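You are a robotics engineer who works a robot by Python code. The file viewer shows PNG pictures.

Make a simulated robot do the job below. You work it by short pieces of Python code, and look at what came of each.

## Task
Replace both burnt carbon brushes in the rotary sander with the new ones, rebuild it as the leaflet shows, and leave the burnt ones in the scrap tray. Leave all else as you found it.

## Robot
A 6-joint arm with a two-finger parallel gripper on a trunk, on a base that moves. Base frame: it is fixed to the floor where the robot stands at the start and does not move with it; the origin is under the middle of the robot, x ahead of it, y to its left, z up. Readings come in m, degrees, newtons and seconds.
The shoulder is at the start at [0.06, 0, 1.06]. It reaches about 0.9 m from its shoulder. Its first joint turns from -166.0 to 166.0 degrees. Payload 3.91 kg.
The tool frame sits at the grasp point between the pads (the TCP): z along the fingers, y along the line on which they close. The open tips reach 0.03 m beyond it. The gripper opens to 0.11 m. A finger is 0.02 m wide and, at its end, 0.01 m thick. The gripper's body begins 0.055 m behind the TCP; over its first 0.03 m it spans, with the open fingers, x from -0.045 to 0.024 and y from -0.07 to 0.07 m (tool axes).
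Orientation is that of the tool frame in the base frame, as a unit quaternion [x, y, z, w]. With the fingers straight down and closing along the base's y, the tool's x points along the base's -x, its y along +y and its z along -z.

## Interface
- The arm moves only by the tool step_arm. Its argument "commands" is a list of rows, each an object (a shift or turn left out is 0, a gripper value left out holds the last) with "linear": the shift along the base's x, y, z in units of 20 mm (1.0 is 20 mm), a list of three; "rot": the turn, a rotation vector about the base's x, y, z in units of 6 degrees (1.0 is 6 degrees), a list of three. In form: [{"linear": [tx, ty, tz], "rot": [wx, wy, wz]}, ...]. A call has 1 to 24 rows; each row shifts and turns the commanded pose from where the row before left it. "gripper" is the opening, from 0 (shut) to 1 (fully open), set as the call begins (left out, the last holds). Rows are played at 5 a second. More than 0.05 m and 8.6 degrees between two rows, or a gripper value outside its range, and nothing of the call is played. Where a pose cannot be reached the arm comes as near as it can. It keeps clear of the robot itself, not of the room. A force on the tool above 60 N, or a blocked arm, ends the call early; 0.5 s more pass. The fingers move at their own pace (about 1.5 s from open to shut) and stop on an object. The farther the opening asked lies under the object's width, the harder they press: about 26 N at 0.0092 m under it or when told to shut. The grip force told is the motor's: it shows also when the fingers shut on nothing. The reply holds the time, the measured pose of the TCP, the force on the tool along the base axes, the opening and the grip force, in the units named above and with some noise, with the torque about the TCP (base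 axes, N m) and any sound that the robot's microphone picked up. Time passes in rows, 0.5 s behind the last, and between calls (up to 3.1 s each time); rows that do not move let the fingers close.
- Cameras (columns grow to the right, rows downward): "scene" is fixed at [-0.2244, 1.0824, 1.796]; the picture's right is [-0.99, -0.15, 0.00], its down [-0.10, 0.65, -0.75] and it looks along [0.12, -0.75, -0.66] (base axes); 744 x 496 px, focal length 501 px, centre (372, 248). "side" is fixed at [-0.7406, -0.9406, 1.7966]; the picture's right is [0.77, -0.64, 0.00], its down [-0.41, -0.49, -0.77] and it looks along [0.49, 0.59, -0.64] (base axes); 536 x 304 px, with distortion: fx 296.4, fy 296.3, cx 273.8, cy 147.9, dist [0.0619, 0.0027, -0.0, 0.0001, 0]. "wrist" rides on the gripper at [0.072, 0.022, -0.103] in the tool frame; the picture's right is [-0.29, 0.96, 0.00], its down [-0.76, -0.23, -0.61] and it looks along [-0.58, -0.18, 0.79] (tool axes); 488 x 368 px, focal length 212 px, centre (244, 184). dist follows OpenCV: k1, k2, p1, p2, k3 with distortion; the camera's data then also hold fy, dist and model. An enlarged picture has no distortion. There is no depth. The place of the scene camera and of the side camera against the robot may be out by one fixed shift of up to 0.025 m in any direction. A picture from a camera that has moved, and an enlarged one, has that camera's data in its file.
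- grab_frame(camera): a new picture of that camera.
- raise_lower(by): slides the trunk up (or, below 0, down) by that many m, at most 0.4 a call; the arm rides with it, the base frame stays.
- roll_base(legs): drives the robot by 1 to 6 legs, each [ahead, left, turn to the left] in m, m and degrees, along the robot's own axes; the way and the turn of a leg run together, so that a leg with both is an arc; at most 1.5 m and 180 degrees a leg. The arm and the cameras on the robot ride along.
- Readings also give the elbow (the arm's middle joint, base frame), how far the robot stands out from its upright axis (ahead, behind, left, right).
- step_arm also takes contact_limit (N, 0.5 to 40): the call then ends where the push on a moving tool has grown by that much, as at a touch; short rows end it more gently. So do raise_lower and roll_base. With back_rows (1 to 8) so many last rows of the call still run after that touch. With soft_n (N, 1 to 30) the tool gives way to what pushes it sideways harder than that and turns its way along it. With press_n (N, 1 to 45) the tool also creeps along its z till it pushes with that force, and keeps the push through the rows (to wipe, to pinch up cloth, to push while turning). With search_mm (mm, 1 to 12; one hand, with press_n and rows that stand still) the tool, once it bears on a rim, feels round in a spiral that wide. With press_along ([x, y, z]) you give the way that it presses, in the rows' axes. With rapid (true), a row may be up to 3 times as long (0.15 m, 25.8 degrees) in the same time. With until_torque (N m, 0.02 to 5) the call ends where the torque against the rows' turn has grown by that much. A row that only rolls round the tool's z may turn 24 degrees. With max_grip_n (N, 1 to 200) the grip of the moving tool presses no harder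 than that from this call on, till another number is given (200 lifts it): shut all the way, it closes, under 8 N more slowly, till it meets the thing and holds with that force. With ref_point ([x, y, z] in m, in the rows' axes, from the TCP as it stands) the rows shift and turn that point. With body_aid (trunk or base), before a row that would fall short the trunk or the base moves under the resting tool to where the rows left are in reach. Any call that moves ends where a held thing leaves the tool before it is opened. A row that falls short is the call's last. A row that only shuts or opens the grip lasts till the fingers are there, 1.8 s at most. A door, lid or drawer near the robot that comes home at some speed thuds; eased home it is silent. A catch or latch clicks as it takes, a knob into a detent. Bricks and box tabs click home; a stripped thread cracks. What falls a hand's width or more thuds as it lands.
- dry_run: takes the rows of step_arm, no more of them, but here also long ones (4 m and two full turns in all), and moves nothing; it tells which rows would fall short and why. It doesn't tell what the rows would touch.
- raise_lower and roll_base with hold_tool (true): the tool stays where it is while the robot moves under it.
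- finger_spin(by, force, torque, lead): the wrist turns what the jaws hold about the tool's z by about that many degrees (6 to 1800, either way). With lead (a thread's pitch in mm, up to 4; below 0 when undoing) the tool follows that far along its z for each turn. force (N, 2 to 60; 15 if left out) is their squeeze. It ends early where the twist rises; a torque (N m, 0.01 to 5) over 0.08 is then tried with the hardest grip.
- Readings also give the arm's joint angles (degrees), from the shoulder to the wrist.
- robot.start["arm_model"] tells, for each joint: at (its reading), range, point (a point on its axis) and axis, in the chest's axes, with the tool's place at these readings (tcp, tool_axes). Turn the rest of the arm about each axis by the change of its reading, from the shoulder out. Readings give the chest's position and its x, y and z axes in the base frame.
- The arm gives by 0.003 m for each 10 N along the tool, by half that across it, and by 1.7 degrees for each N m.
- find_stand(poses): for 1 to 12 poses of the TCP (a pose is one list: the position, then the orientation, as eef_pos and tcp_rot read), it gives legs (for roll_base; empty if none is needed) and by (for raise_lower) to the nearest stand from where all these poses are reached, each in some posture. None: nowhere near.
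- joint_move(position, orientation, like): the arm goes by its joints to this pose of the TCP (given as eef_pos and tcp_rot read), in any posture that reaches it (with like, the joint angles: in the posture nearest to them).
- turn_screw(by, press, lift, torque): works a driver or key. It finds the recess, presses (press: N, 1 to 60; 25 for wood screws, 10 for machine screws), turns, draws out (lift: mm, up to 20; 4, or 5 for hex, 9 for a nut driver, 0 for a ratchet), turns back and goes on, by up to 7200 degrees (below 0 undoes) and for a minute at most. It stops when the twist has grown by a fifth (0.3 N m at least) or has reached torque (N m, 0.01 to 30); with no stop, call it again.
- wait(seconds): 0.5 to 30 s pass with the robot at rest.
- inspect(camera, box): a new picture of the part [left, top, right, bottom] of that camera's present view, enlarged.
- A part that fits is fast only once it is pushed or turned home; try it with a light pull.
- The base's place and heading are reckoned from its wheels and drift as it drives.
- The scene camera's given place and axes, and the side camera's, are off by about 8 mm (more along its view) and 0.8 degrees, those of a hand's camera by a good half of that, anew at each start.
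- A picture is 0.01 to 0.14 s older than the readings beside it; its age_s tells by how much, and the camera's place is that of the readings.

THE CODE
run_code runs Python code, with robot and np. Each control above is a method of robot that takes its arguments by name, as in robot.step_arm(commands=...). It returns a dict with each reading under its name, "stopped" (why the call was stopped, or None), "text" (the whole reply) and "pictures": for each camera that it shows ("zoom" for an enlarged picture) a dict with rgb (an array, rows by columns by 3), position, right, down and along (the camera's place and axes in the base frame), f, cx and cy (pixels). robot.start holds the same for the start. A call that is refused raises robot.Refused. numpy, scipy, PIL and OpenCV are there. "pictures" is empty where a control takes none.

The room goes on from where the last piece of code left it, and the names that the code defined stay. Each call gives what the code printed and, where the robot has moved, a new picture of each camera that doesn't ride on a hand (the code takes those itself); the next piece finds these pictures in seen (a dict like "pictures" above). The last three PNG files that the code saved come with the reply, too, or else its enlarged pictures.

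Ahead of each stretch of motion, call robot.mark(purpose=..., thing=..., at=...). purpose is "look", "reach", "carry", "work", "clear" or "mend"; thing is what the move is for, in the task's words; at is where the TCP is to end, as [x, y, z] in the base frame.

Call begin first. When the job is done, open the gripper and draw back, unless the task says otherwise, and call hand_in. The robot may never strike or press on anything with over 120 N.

Request:
begin()

```text
The code runs in /workdir/runs/start0.
time: 0.0
eef_pos: [0.395, -0.0469, 1.2836]
tcp_rot: [0.0, 1.0, -0.001, 0.0]
ft_force: [0.1, 0.1, -0.9]
ft_torque: [0.01, 0.02, -0.01]
width: 0.11
grasp_force: 0.0
joint angles: [8.0, 5.8, 0.0, 68.2, 0.0, 106.0, -8.0]
elbow: [0.0637, -0.0048, 1.4279]
trunk travel left (down, up): [-0.5, 0.09]
robot x, y, heading: [0.0003, 0.0003, 0.1]
stands out: [0.44, 0.296, 0.296, 0.296]
chest position: [-0.0002, 0.0003, 1.0589]
chest axes: [[1.0, 0.0, -0.0003], [0.0, 1.0, -0.0004], [0.0003, 0.0004, 1.0]]
at 0 s; pictures: scene, side
```

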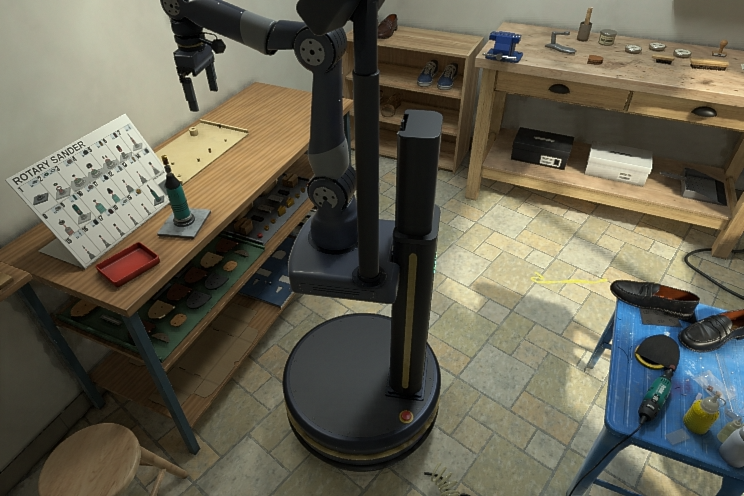

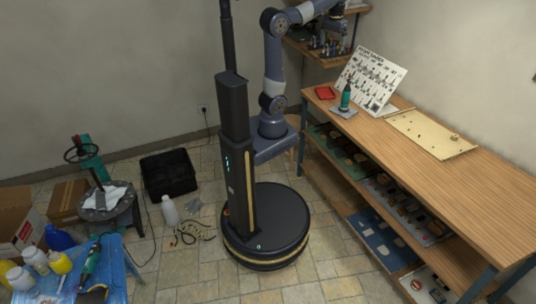

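```python
print(robot.start.keys())
for k,v in robot.start.items():
    if k not in ('pictures','text'): print(k,v)
from PIL import Image
def save(p,name,scale=1):
    im=Image.fromarray(p['rgb'].astype(np.uint8))
    if scale!=1: im=im.resize((int(im.width*scale),int(im.height*scale)),Image.LANCZOS)
    im.save(name)
r=robot.inspect(camera='scene',box=[0,105,180,275]); print(r['text']); z=r['pictures']['zoom']; print({k:v for k,v in z.items() if k!='rgb'}, z['rgb'].shape); save(z,'a.png')
r=robot.inspect(camera='scene',box=[130,140,230,250]); save(r['pictures']['zoom'],'b.png')
r=robot.inspect(camera='scene',box=[150,105,260,195]); save(r['pictures']['zoom'],'c.png')
```

```text
dict_keys(['stopped', 'text', 'time', 'eef_pos', 'tcp_rot', 'ft_force', 'ft_torque', 'width', 'grasp_force', 'joint angles', 'elbow', 'trunk travel left (down, up)', 'robot x, y, heading', 'stands out', 'chest position', 'chest axes', 'pictures', 'arm_model'])
stopped None
time 0.0
eef_pos [0.395, -0.0469, 1.2836]
tcp_rot [0.0, 1.0, -0.001, 0.0]
ft_force [0.1, 0.1, -0.9]
ft_torque [0.01, 0.02, -0.01]
width 0.11
grasp_force 0.0
joint angles [8.0, 5.8, 0.0, 68.2, 0.0, 106.0, -8.0]
elbow [0.0637, -0.0048, 1.4279]
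trunk travel left (down, up) [-0.5, 0.09]
robot x, y, heading [0.0003, 0.0003, 0.1]
stands out [0.44, 0.296, 0.296, 0.296]
chest position [-0.0002, 0.0003, 1.0589]
chest axes [[1.0, 0.0, -0.0003], [0.0, 1.0, -0.0004], [0.0003, 0.0004, 1.0]]
arm_model {'at': [7.99, 5.77, 0.0, 68.19, 0.0, 106.04, -7.99], 'range': [[-164.0, 164.0], [-84.0, 118.0], [0.0, 0.0], [2.0, 152.0], [-164.0, 164.0], [-115.0, 115.0], [-172.0, 172.0]], 'point': [[0.0598, -0.0003, -0.1655], [0.0597, -0.0004, 0.0002], [0.0706, -0.0019, 0.1088], [0.0663, -0.0015, 0.3653], [0.1768, -0.017, 0.3663], [0.3943, -0.0475, 0.4295], [0.3943, -0.0475, 0.3595]], 'axis': [[0.0003, 0.0004, -1.0], [0.139, 0.9903, 0.0004], [0.0, 0.0, 0.0], [0.139, 0.9903, 0.0004], [0.9516, -0.1337, 0.2766], [0.139, 0.9903, 0.0004], [0.0003, 0.0003, -1.0]], 'slides': [False, False, False, False, False, False, False], 'tcp': [0.3943, -0.0474, 0.2245], 'tool_axes': [[-1.0, 0.0, -0.0003], [0.0, 1.0, 0.0003], [0.0003, 0.0003, -1.0]]}
2.92 times; it has an f, cx and cy of its own
{'position': array([-0.2244,  1.0824,  1.796 ]), 'right': array([-0.988 , -0.1543,  0.    ]), 'down': array([-0.1014,  0.6489, -0.7541]), 'along': array([ 0.1164, -0.7451, -0.6568]), 'f': 1462.3, 'cx': 1085.4, 'cy': 417.2, 'age_s': 0.025} (496, 744, 3)
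at 0 s; pictures: a.png, b.png, c.png
```

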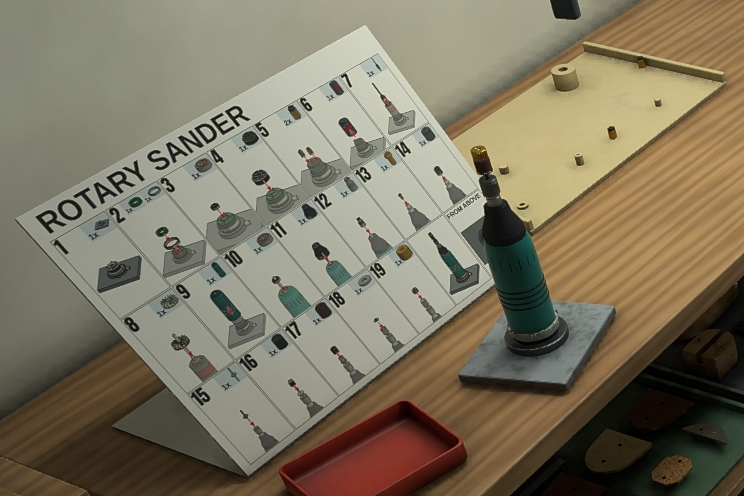

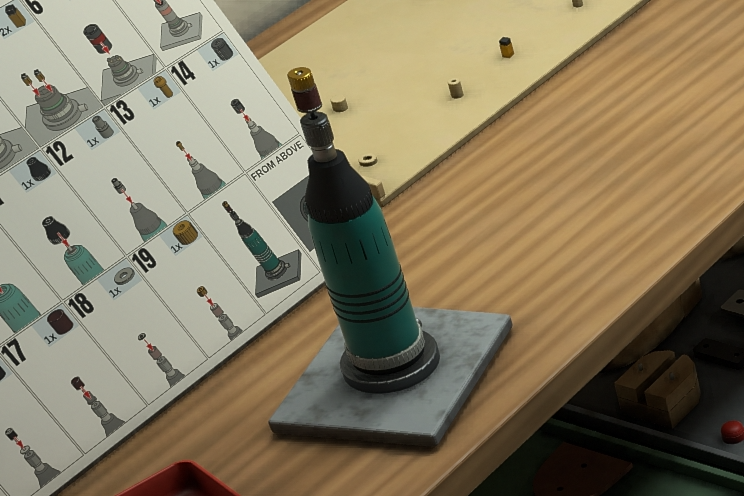

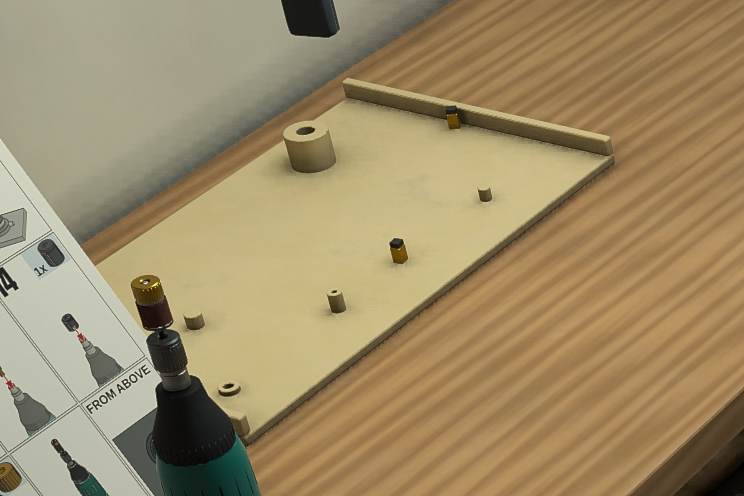

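```python
def zoom(cam,box,name,scale=1):
    r=robot.inspect(camera=cam,box=[int(b) for b in box]); z=r['pictures']['zoom']; print(name,r['text']); 
    if name: save(z,name,scale)
    return z
zoom('scene',[5,140,105,215],'a.png',2)
zoom('scene',[65,110,170,190],'b.png',2)
zoom('scene',[35,185,140,265],'c.png',2)
```

```text
a.png 6.61 times; it has an f, cx and cy of its own
b.png 6.20 times; it has an f, cx and cy of its own
c.png 6.20 times; it has an f, cx and cy of its own
at 0 s; pictures: a.png, b.png, c.png
```

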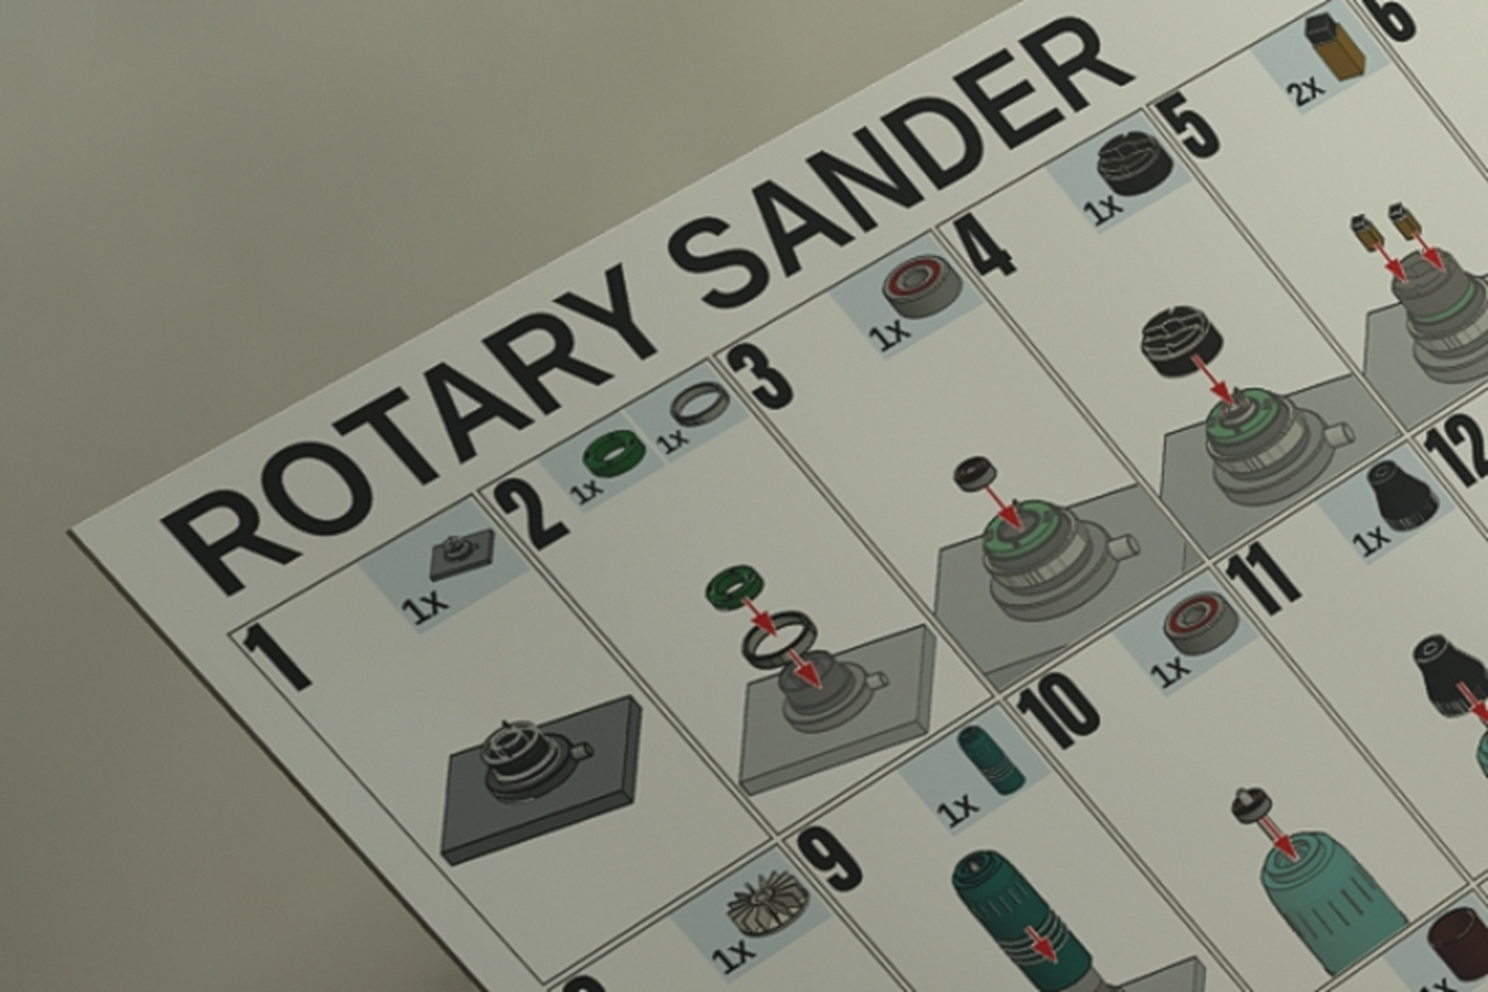

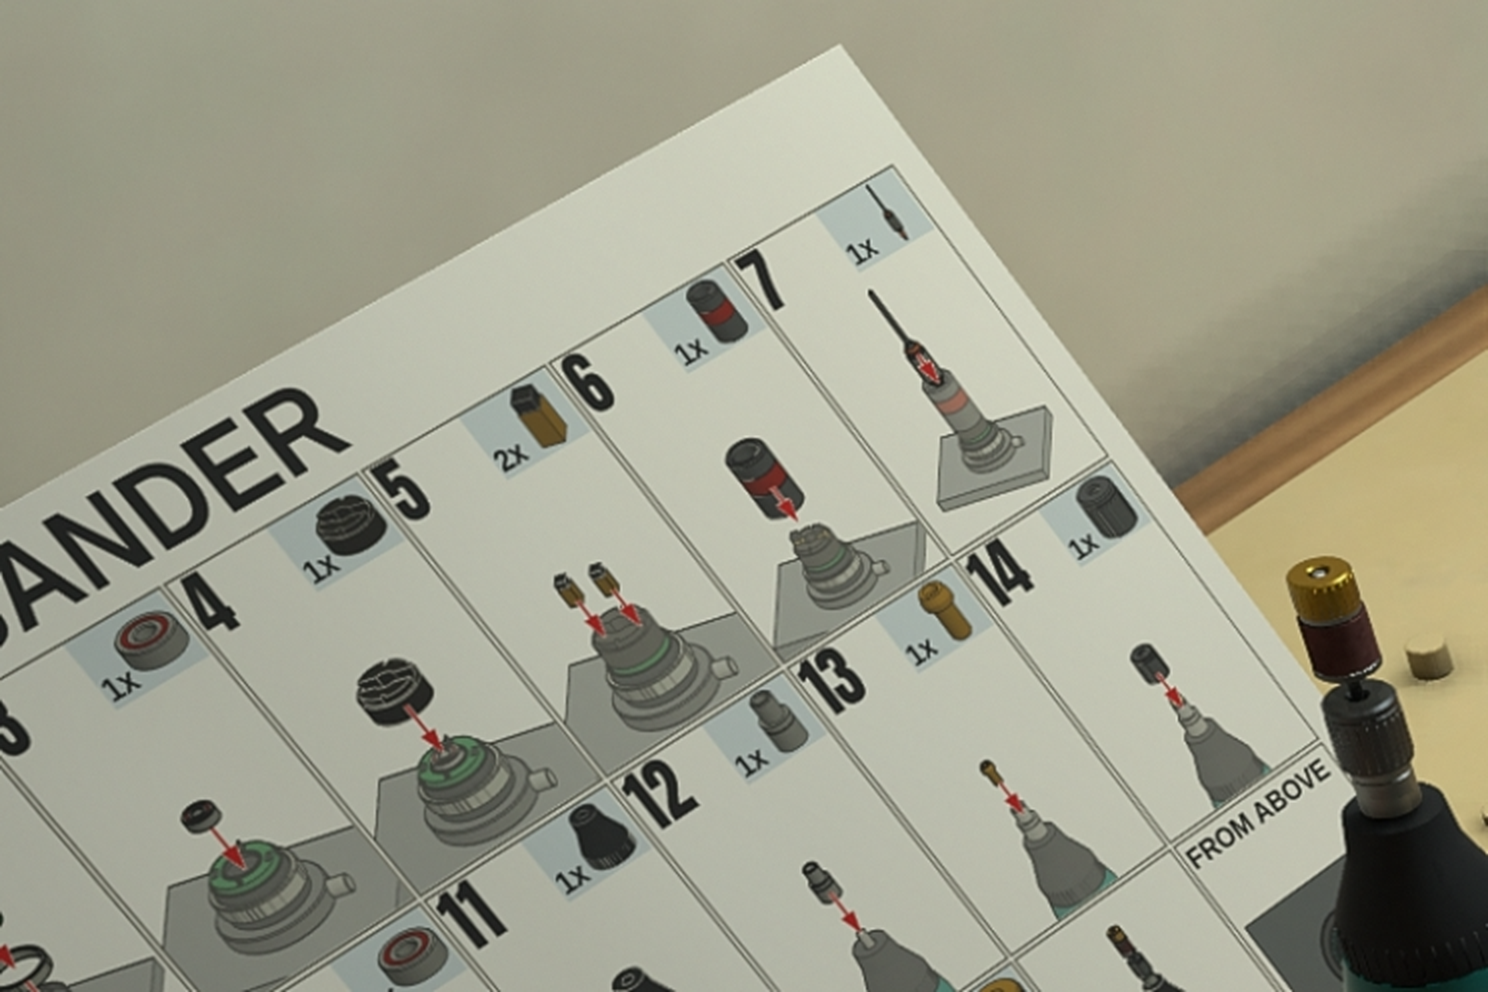

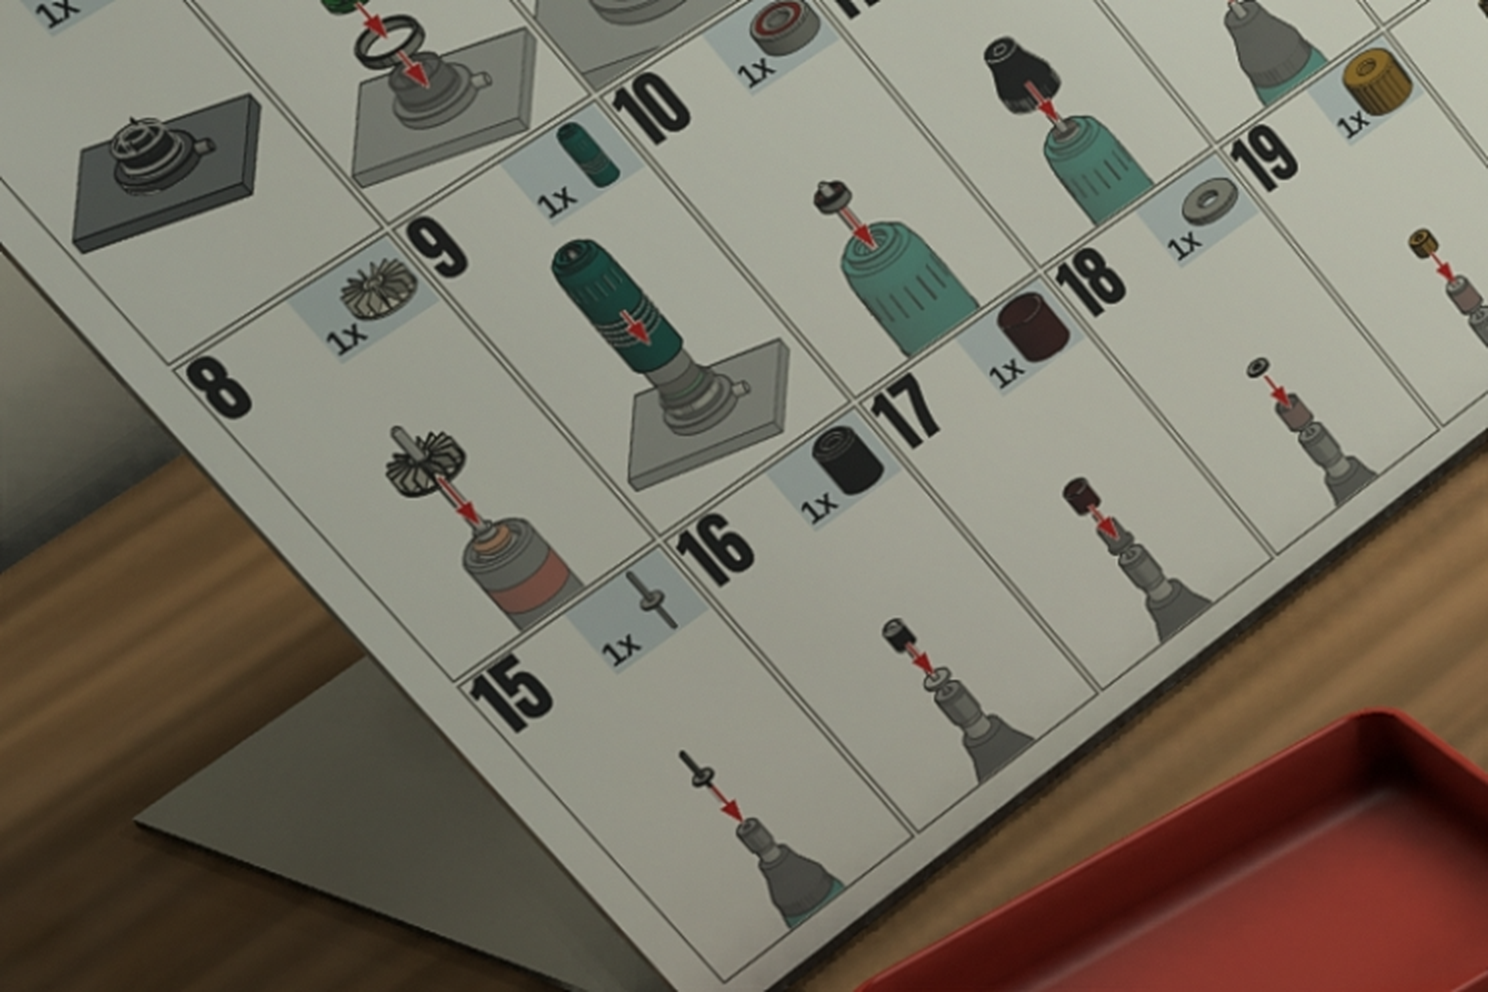

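```python
r=robot.grab_frame(camera='wrist'); print(r['text']); w=r['pictures']['wrist']; print({k:v for k,v in w.items() if k!='rgb'}); save(w,'a.png',2)
zoom('side',[325,40,415,120],'b.png',2)
zoom('side',[380,95,485,170],'c.png',2)
```

```text
taken
{'position': array([ 0.3231, -0.0252,  1.3857]), 'right': array([ 2.907e-01,  9.569e-01, -5.000e-04]), 'down': array([ 0.7605, -0.2307,  0.6069]), 'along': array([ 0.5807, -0.1768, -0.7948]), 'f': 212.2, 'cx': 244.0, 'cy': 184.0, 'age_s': 0.038}
b.png 3.86 times; it has an f, cx and cy of its own
c.png 4.12 times; it has an f, cx and cy of its own
at 0 s; pictures: a.png, b.png, c.png
```

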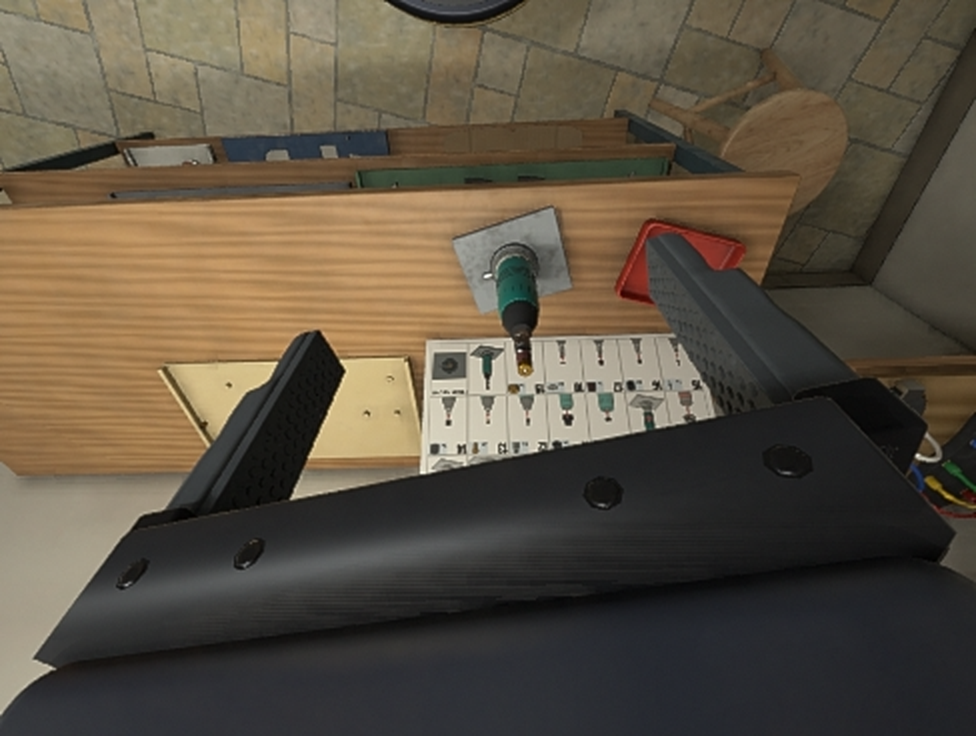

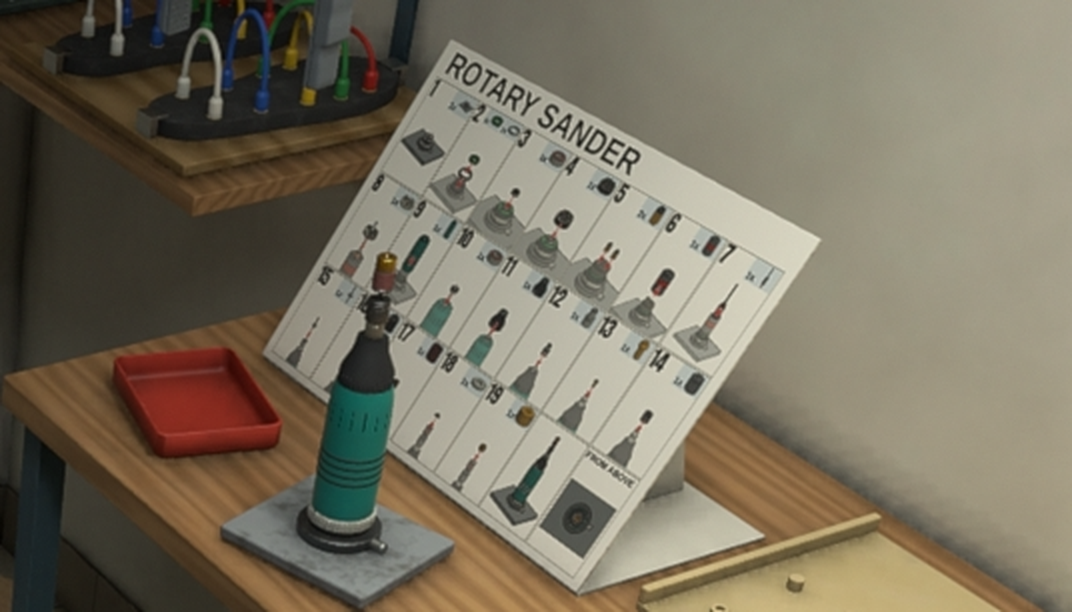

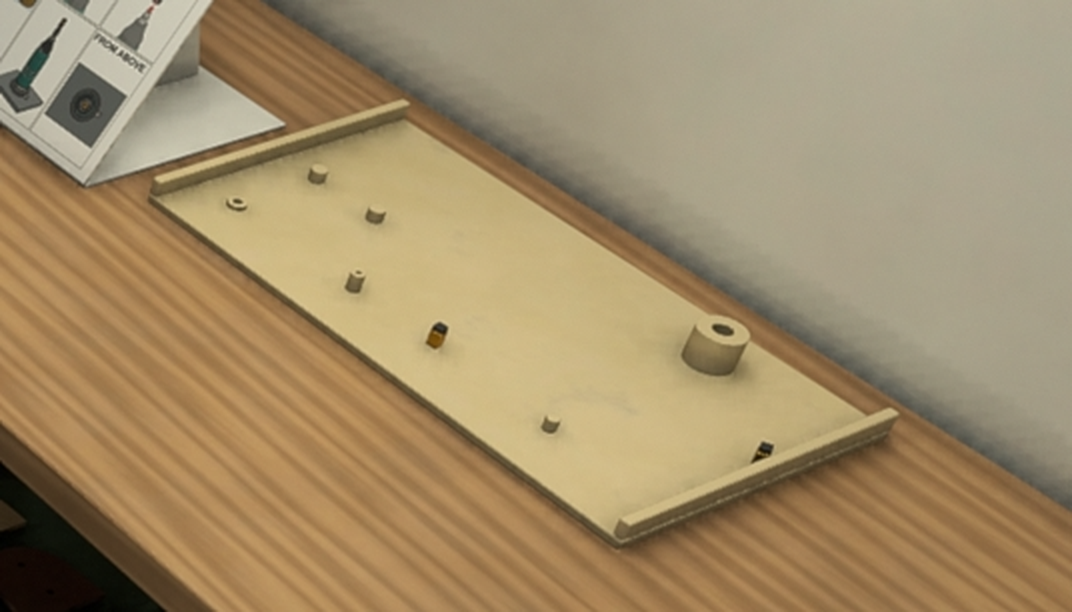

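```python
import cv2, pickle
from scipy.spatial.transform import Rotation as Rot
from scipy.optimize import least_squares
np.set_printoptions(precision=4,suppress=True,linewidth=150)
Z={}
def zoom(cam,box,name=None,scale=1,key=None):
    r=robot.inspect(camera=cam,box=[int(round(b)) for b in box]); z=r['pictures']['zoom']
    if name: save(z,name,scale)
    if key: Z[key]=z
    return z
zoom('scene',[120,150,244,232+0],'a.png',2,key='s_sander0')
zoom('wrist',[215,100,296,190],'b.png',2,key='w_sander0')
zoom('side',[305,73,394,123],'c.png',2,key='d_sander0')
for k in Z: print(k,Z[k]['f'],Z[k]['cx'],Z[k]['cy'],Z[k]['rgb'].shape)
```

```text
s_sander0 3007.1 1512.0 590.0 (496, 744, 3)
w_sander0 867.5 197.0 343.5 (368, 488, 3)
d_sander0 1808.1 -189.6 455.7 (306, 536, 3)
at 0 s; pictures: a.png, b.png, c.png
```

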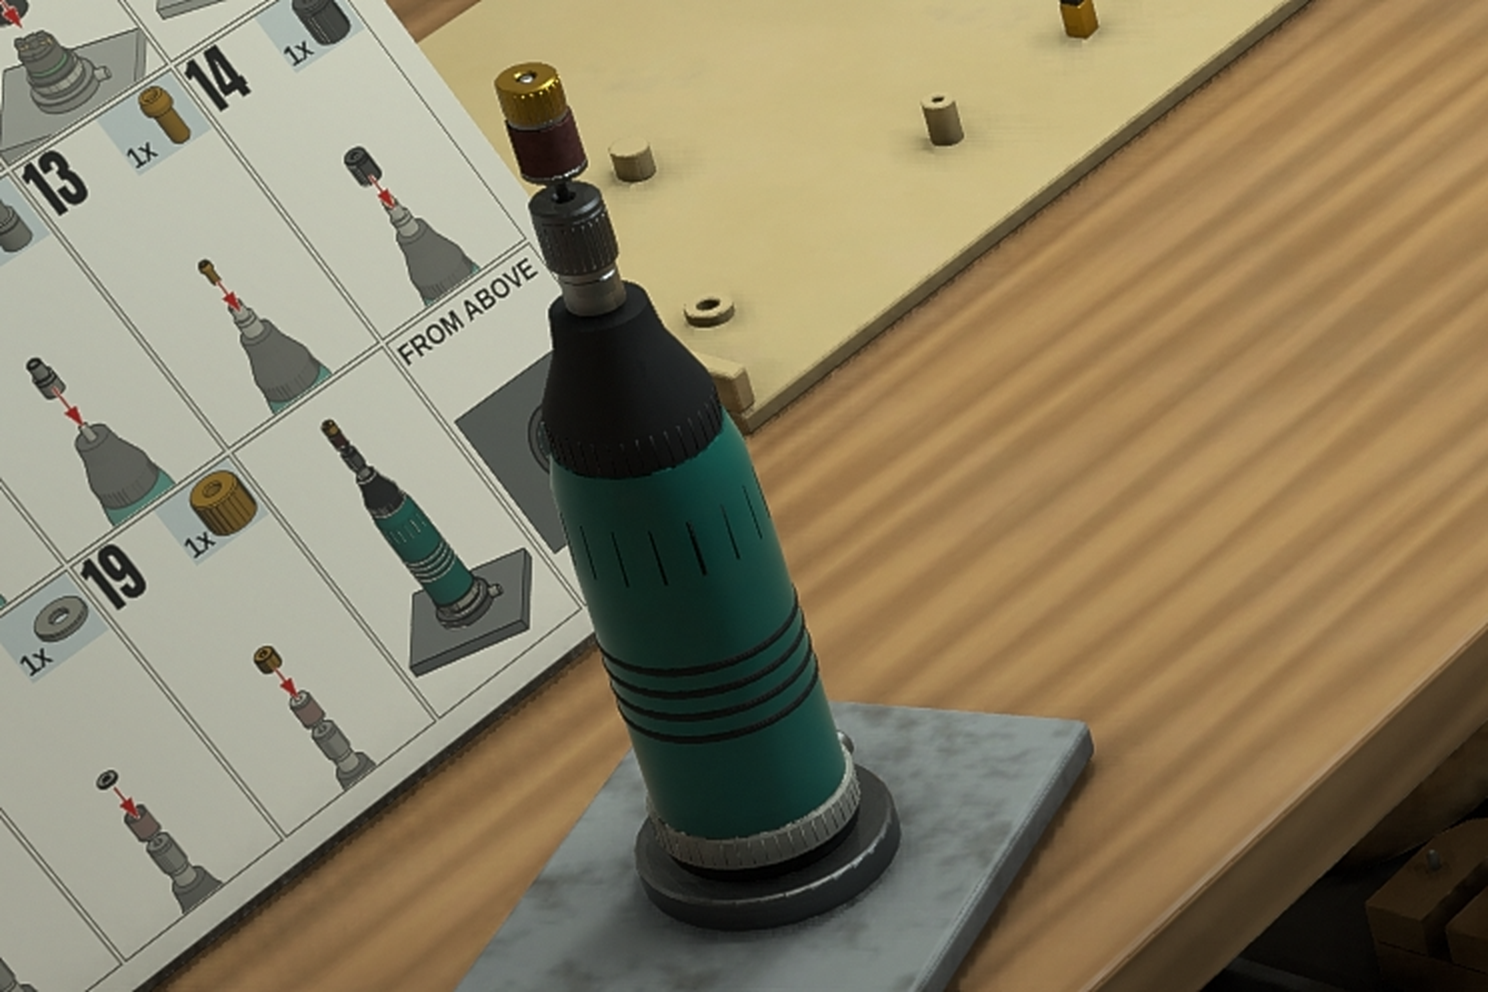

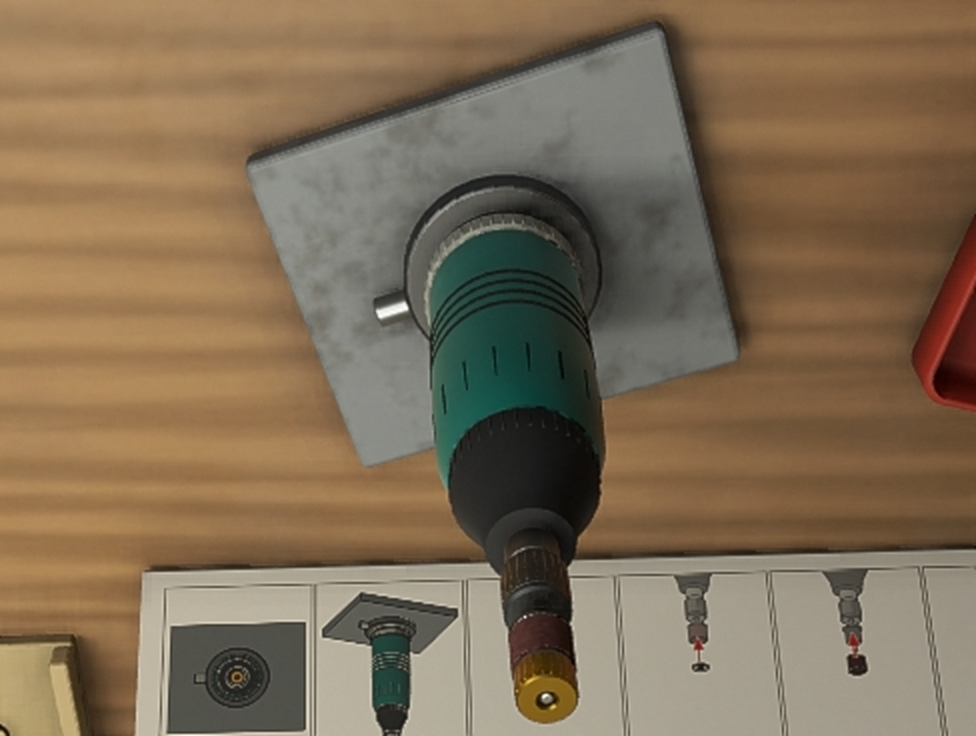

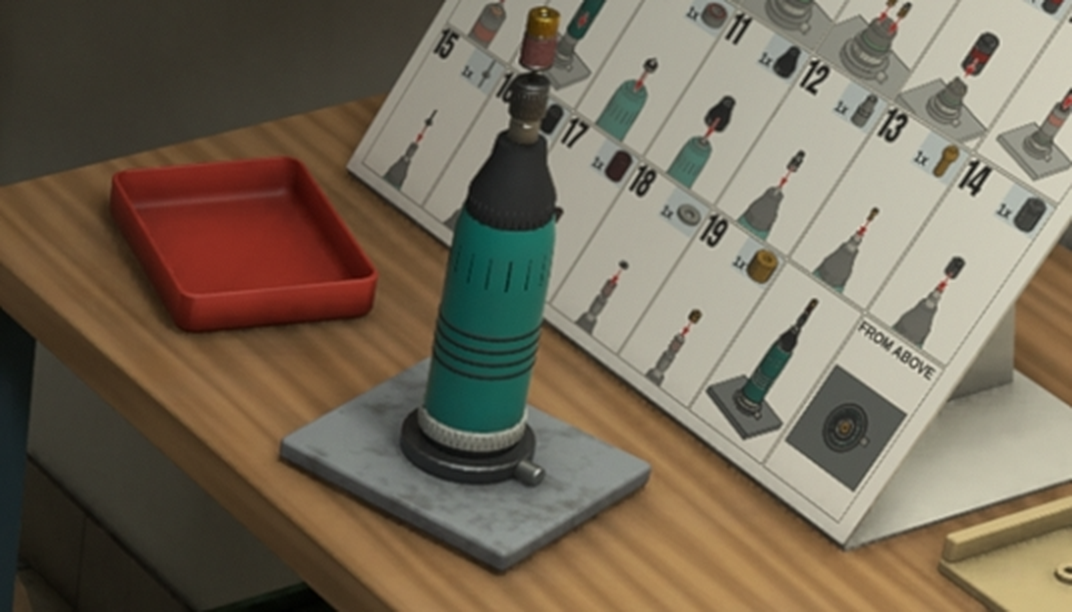

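```python
def ray(p,u,v):
    d=p['along']+(u-p['cx'])/p['f']*p['right']+(v-p['cy'])/p['f']*p['down']
    return np.array(p['position']),d/np.linalg.norm(d)
def proj(p,P):
    d=np.asarray(P)-p['position']; z=d@p['along']
    return np.stack([p['cx']+p['f']*(d@p['right'])/z,p['cy']+p['f']*(d@p['down'])/z],-1)
def tri(obs):
    A=np.zeros((3,3));b=np.zeros(3);rs=[]
    for p,u,v in obs:
        o,d=ray(p,u,v); M=np.eye(3)-np.outer(d,d); A+=M;b+=M@o; rs.append((o,M))
    X=np.linalg.solve(A,b)
    return X,[round(float(np.linalg.norm(M@(X-o))*1000),1) for o,M in rs]
def onz(p,u,v,z):
    o,d=ray(p,u,v); return o+d*(z-o[2])/d[2]
S,W,D=Z['s_sander0'],Z['w_sander0'],Z['d_sander0']
print('top',tri([(S,527/2,76/2),(W,546/2,699/2),(D,544/2,12/2)]))
print('corner near-right',tri([(S,1087/2,722/2),(W,248/2,164/2),(D,502/2,556/2)]))
print('corner near-left',tri([(W,661/2,29/2),(D,281/2,443/2)]))
print('corner far-right',tri([(W,367/2,466/2),(D,650/2,466/2)]))
print('leaflet corner',tri([(W,143/2,572/2),(D,846/2,546/2)]))
zoom('scene',[145,110,269,192],'a.png',2,key='s_mat0')
zoom('wrist',[70,160,220,250],'b.png',2,key='w_mat0')
zoom('side',[382,100,482,165],'c.png',2,key='d_mat0')
```

```text
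top (array([ 0.5554, -0.0562,  1.0648]), [7.5, 14.1, 7.8])
corner near-right (array([ 0.4984, -0.1254,  0.8281]), [6.8, 12.3, 7.4])
corner near-left (array([0.5005, 0.0129, 0.8247]), [9.3, 9.3])
corner far-right (array([ 0.6174, -0.1216,  0.8329]), [10.1, 10.1])
leaflet corner (array([ 0.6405, -0.2194,  0.8271]), [9.3, 9.3])
at 0 s; pictures: a.png, b.png, c.png
```

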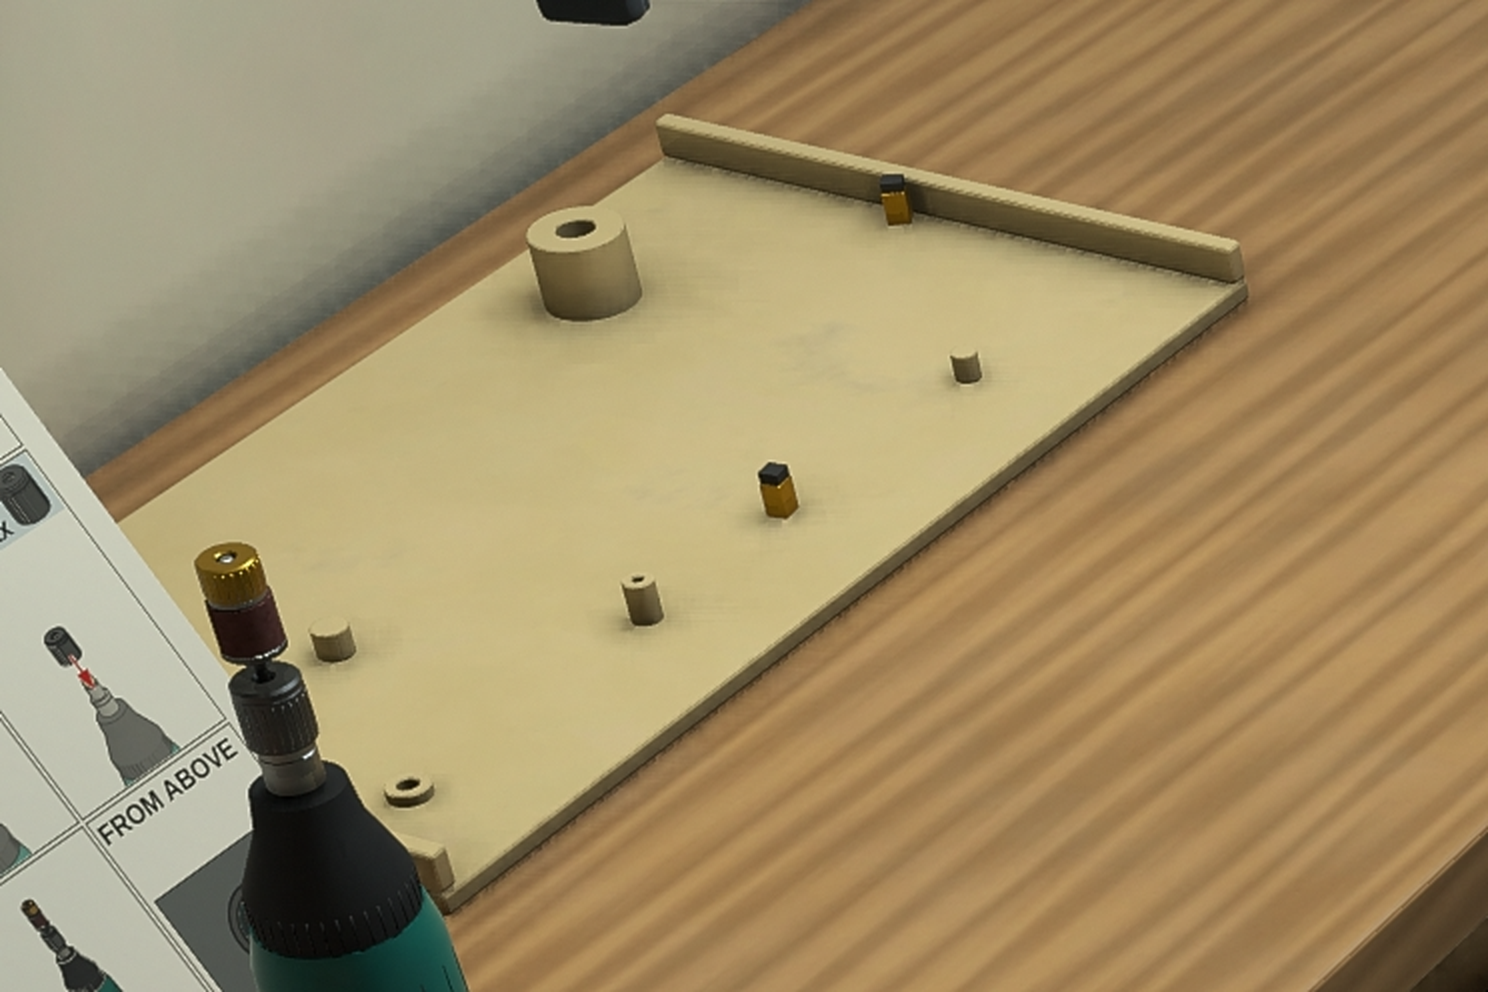

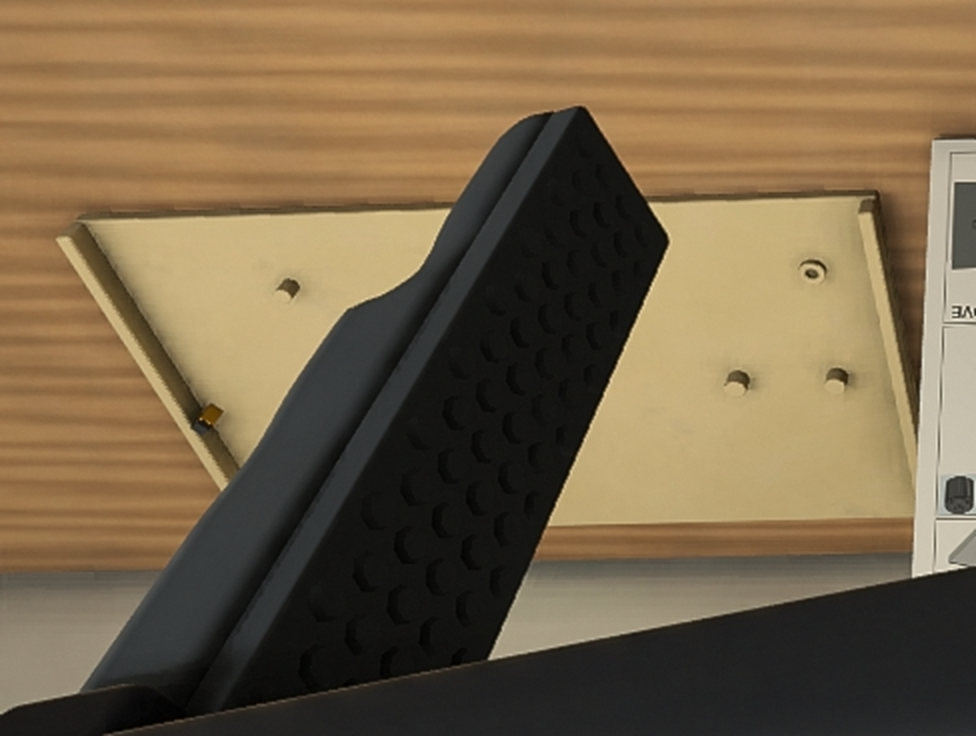

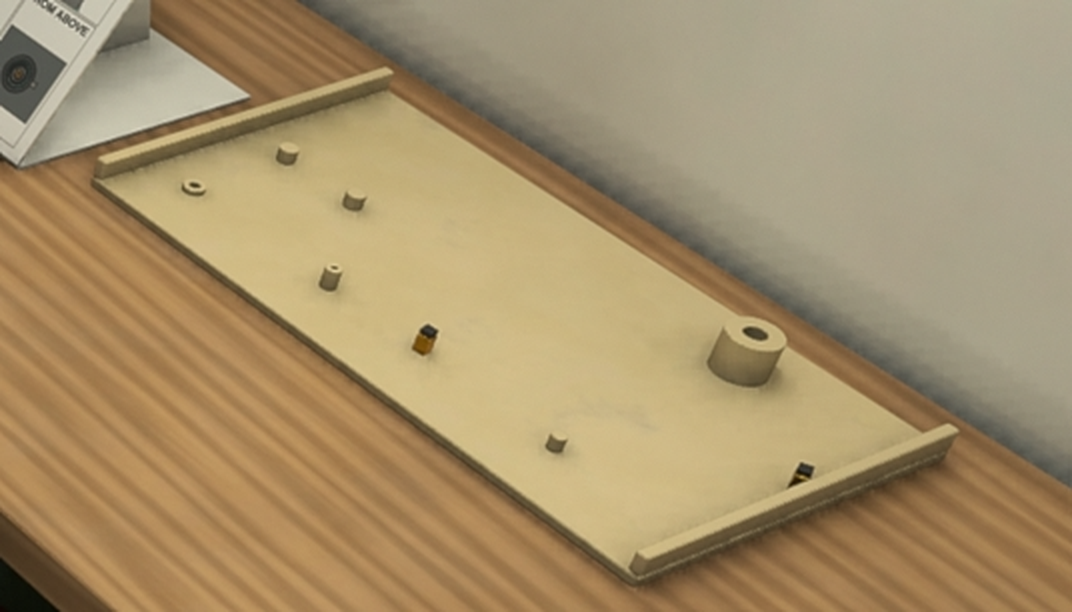

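```python
def mosaic(cam,box,fac=6):
    # tile enlarged pictures into one virtual picture with f=fac*f0
    base=robot.grab_frame(camera=cam)['pictures'][cam]
    H0,W0=base['rgb'].shape[:2]
    tw,th=W0/fac,H0/fac
    l,t,r,b=box
    f=base['f']*fac; cx=(base['cx']-l)*fac; cy=(base['cy']-t)*fac
    Wm,Hm=int((r-l)*fac),int((b-t)*fac)
    acc=np.zeros((Hm,Wm,3),np.float32); wt=np.zeros((Hm,Wm),np.float32)
    nx=max(1,int(np.ceil((r-l-4)/(tw-6)))); ny=max(1,int(np.ceil((b-t-4)/(th-6))))
    xs=np.linspace(l,max(l,r-tw),nx); ys=np.linspace(t,max(t,b-th),ny)
    for y in ys:
        for x in xs:
            x0=int(min(max(0,round(x)),W0-int(tw))); y0=int(min(max(0,round(y)),H0-int(th)))
            z=robot.inspect(camera=cam,box=[x0,y0,x0+int(tw),y0+int(th)])['pictures']['zoom']
            s=f/z['f']
            M=np.array([[s,0,cx-s*z['cx']+(s-1)*0.5],[0,s,cy-s*z['cy']+(s-1)*0.5]])
            h,w_=z['rgb'].shape[:2]
            wy=np.minimum(np.arange(h)+1,h-np.arange(h)); wx=np.minimum(np.arange(w_)+1,w_-np.arange(w_))
            wgt=np.minimum(np.minimum.outer(wy,wx),20).astype(np.float32)
            a=cv2.warpAffine(z['rgb'].astype(np.float32),M,(Wm,Hm),flags=cv2.INTER_CUBIC,borderMode=cv2.BORDER_REPLICATE)
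            ww=cv2.warpAffine(wgt,M,(Wm,Hm))
            acc+=a*ww[...,None]; wt+=ww
    out={k:z[k] for k in ('position','right','down','along')}
    out.update(rgb=np.clip(acc/np.maximum(wt,1e-6)[...,None],0,255).astype(np.uint8),f=f,cx=cx,cy=cy)
    return out
Z['s_all']=mosaic('scene',[0,75,290,300])
p=Z['s_all']; print(p['rgb'].shape)
save(p,'a.png')
```

```text
(1350, 1740, 3)
at 0 s; pictures: a.png
```

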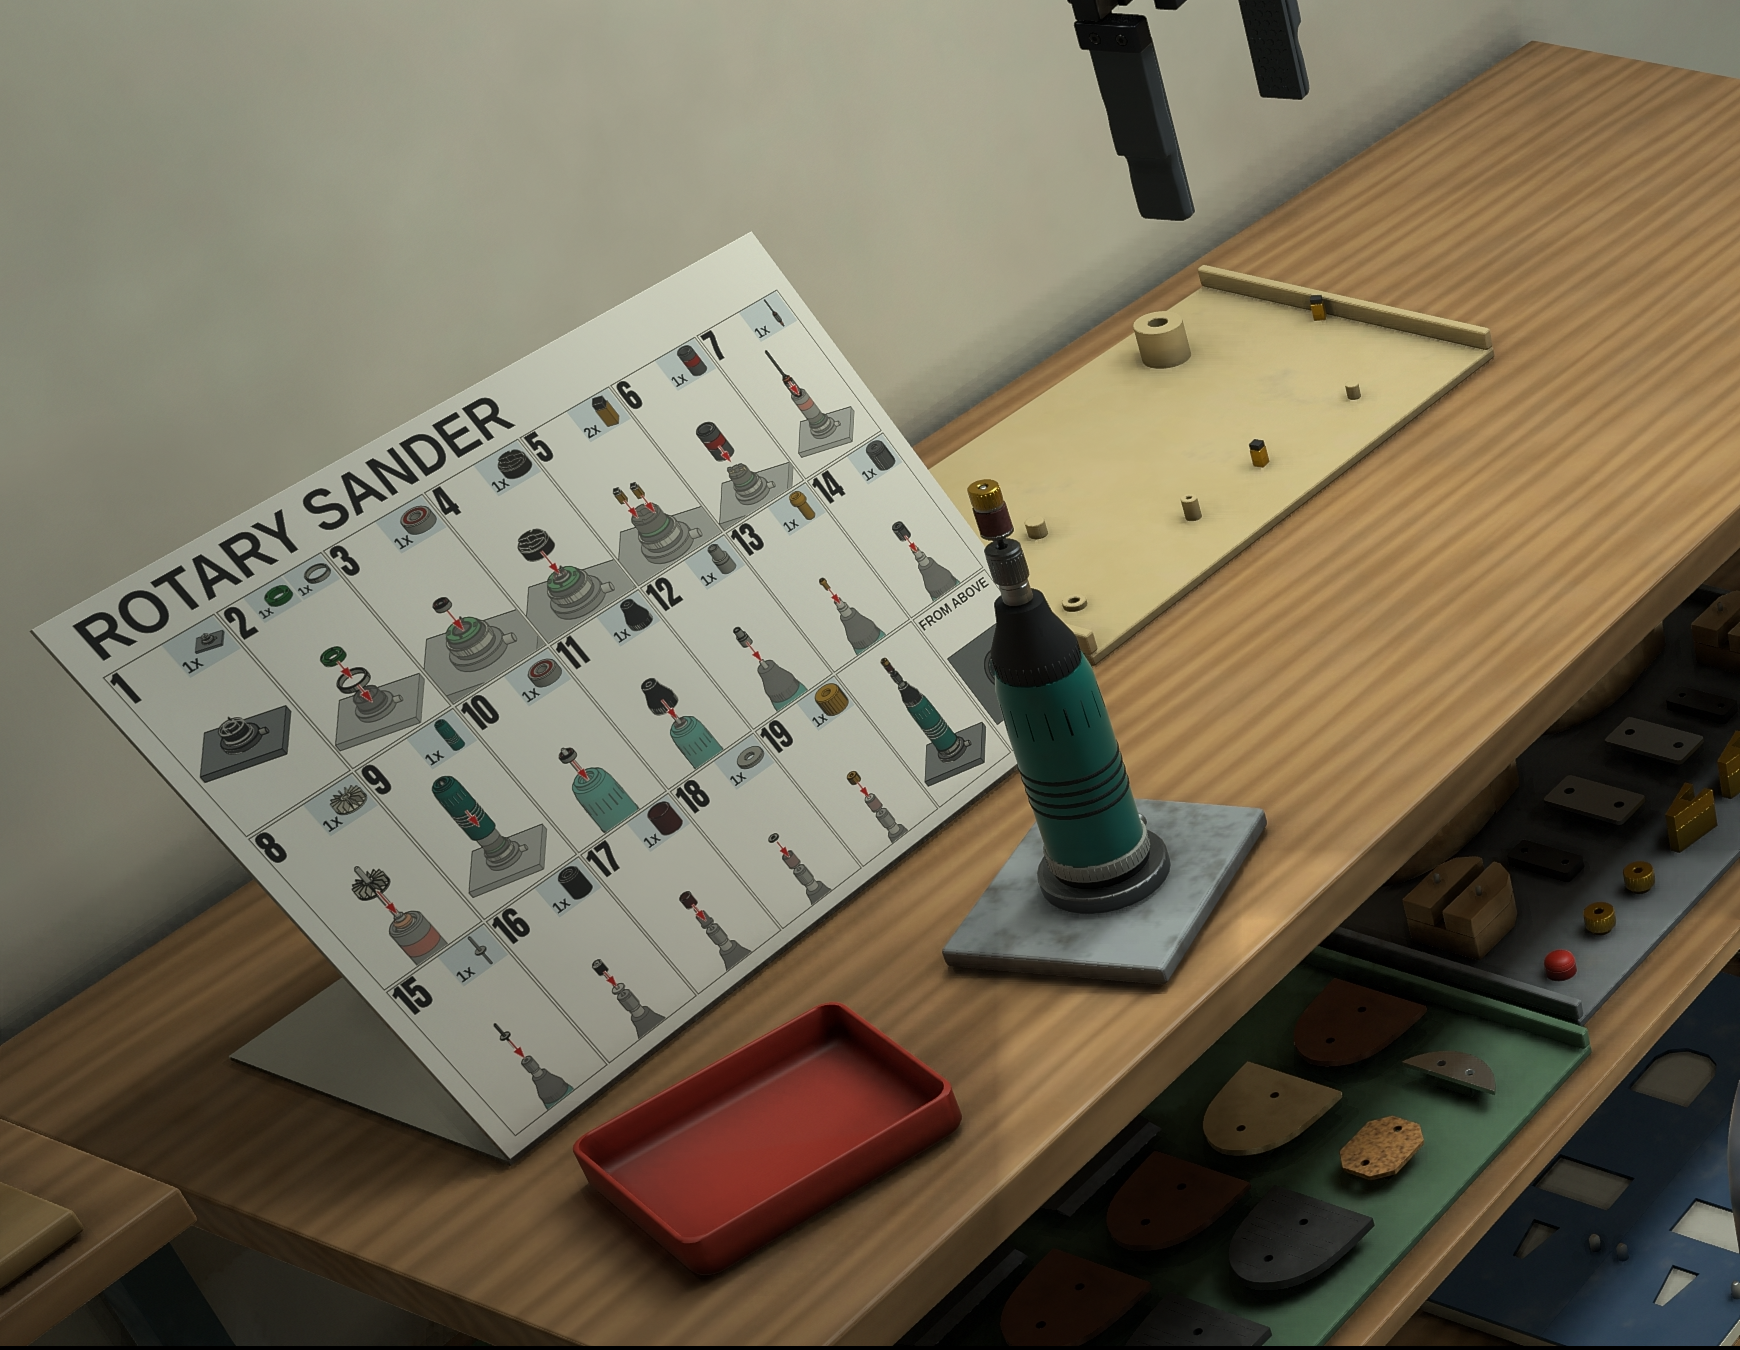

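```python
src=np.float32([[31,631],[751,232],[1096,727],[509,1160]])
# bottom right corner is hidden: use the grid's lines instead
src=np.float32([[104,677],[777,290],[938,807],[516,1135]])
# grid: 7 columns x 3 rows; the point (938,807) is the bottom between col 5 and 6
cw,ch=400,560
dst=np.float32([[0,0],[7*cw,0],[5*cw,3*ch],[0,3*ch]])+20
Hh=cv2.getPerspectiveTransform(src,dst)
L=cv2.warpPerspective(Z['s_all']['rgb'],Hh,(7*cw+40,3*ch+40),flags=cv2.INTER_CUBIC)
L=np.clip(L.astype(float)*1.5,0,255).astype(np.uint8)
Image.fromarray(L[:, :1640]).save('a.png'); Image.fromarray(L[:,1200:]).save('b.png')
Z['d_all']=mosaic('side',[295,0,536,190]); save(Z['d_all'],'c.png')
Z['w0']=mosaic('wrist',[60,70,420,250],4)
```

```text
at 0 s; pictures: a.png, b.png, c.png
```

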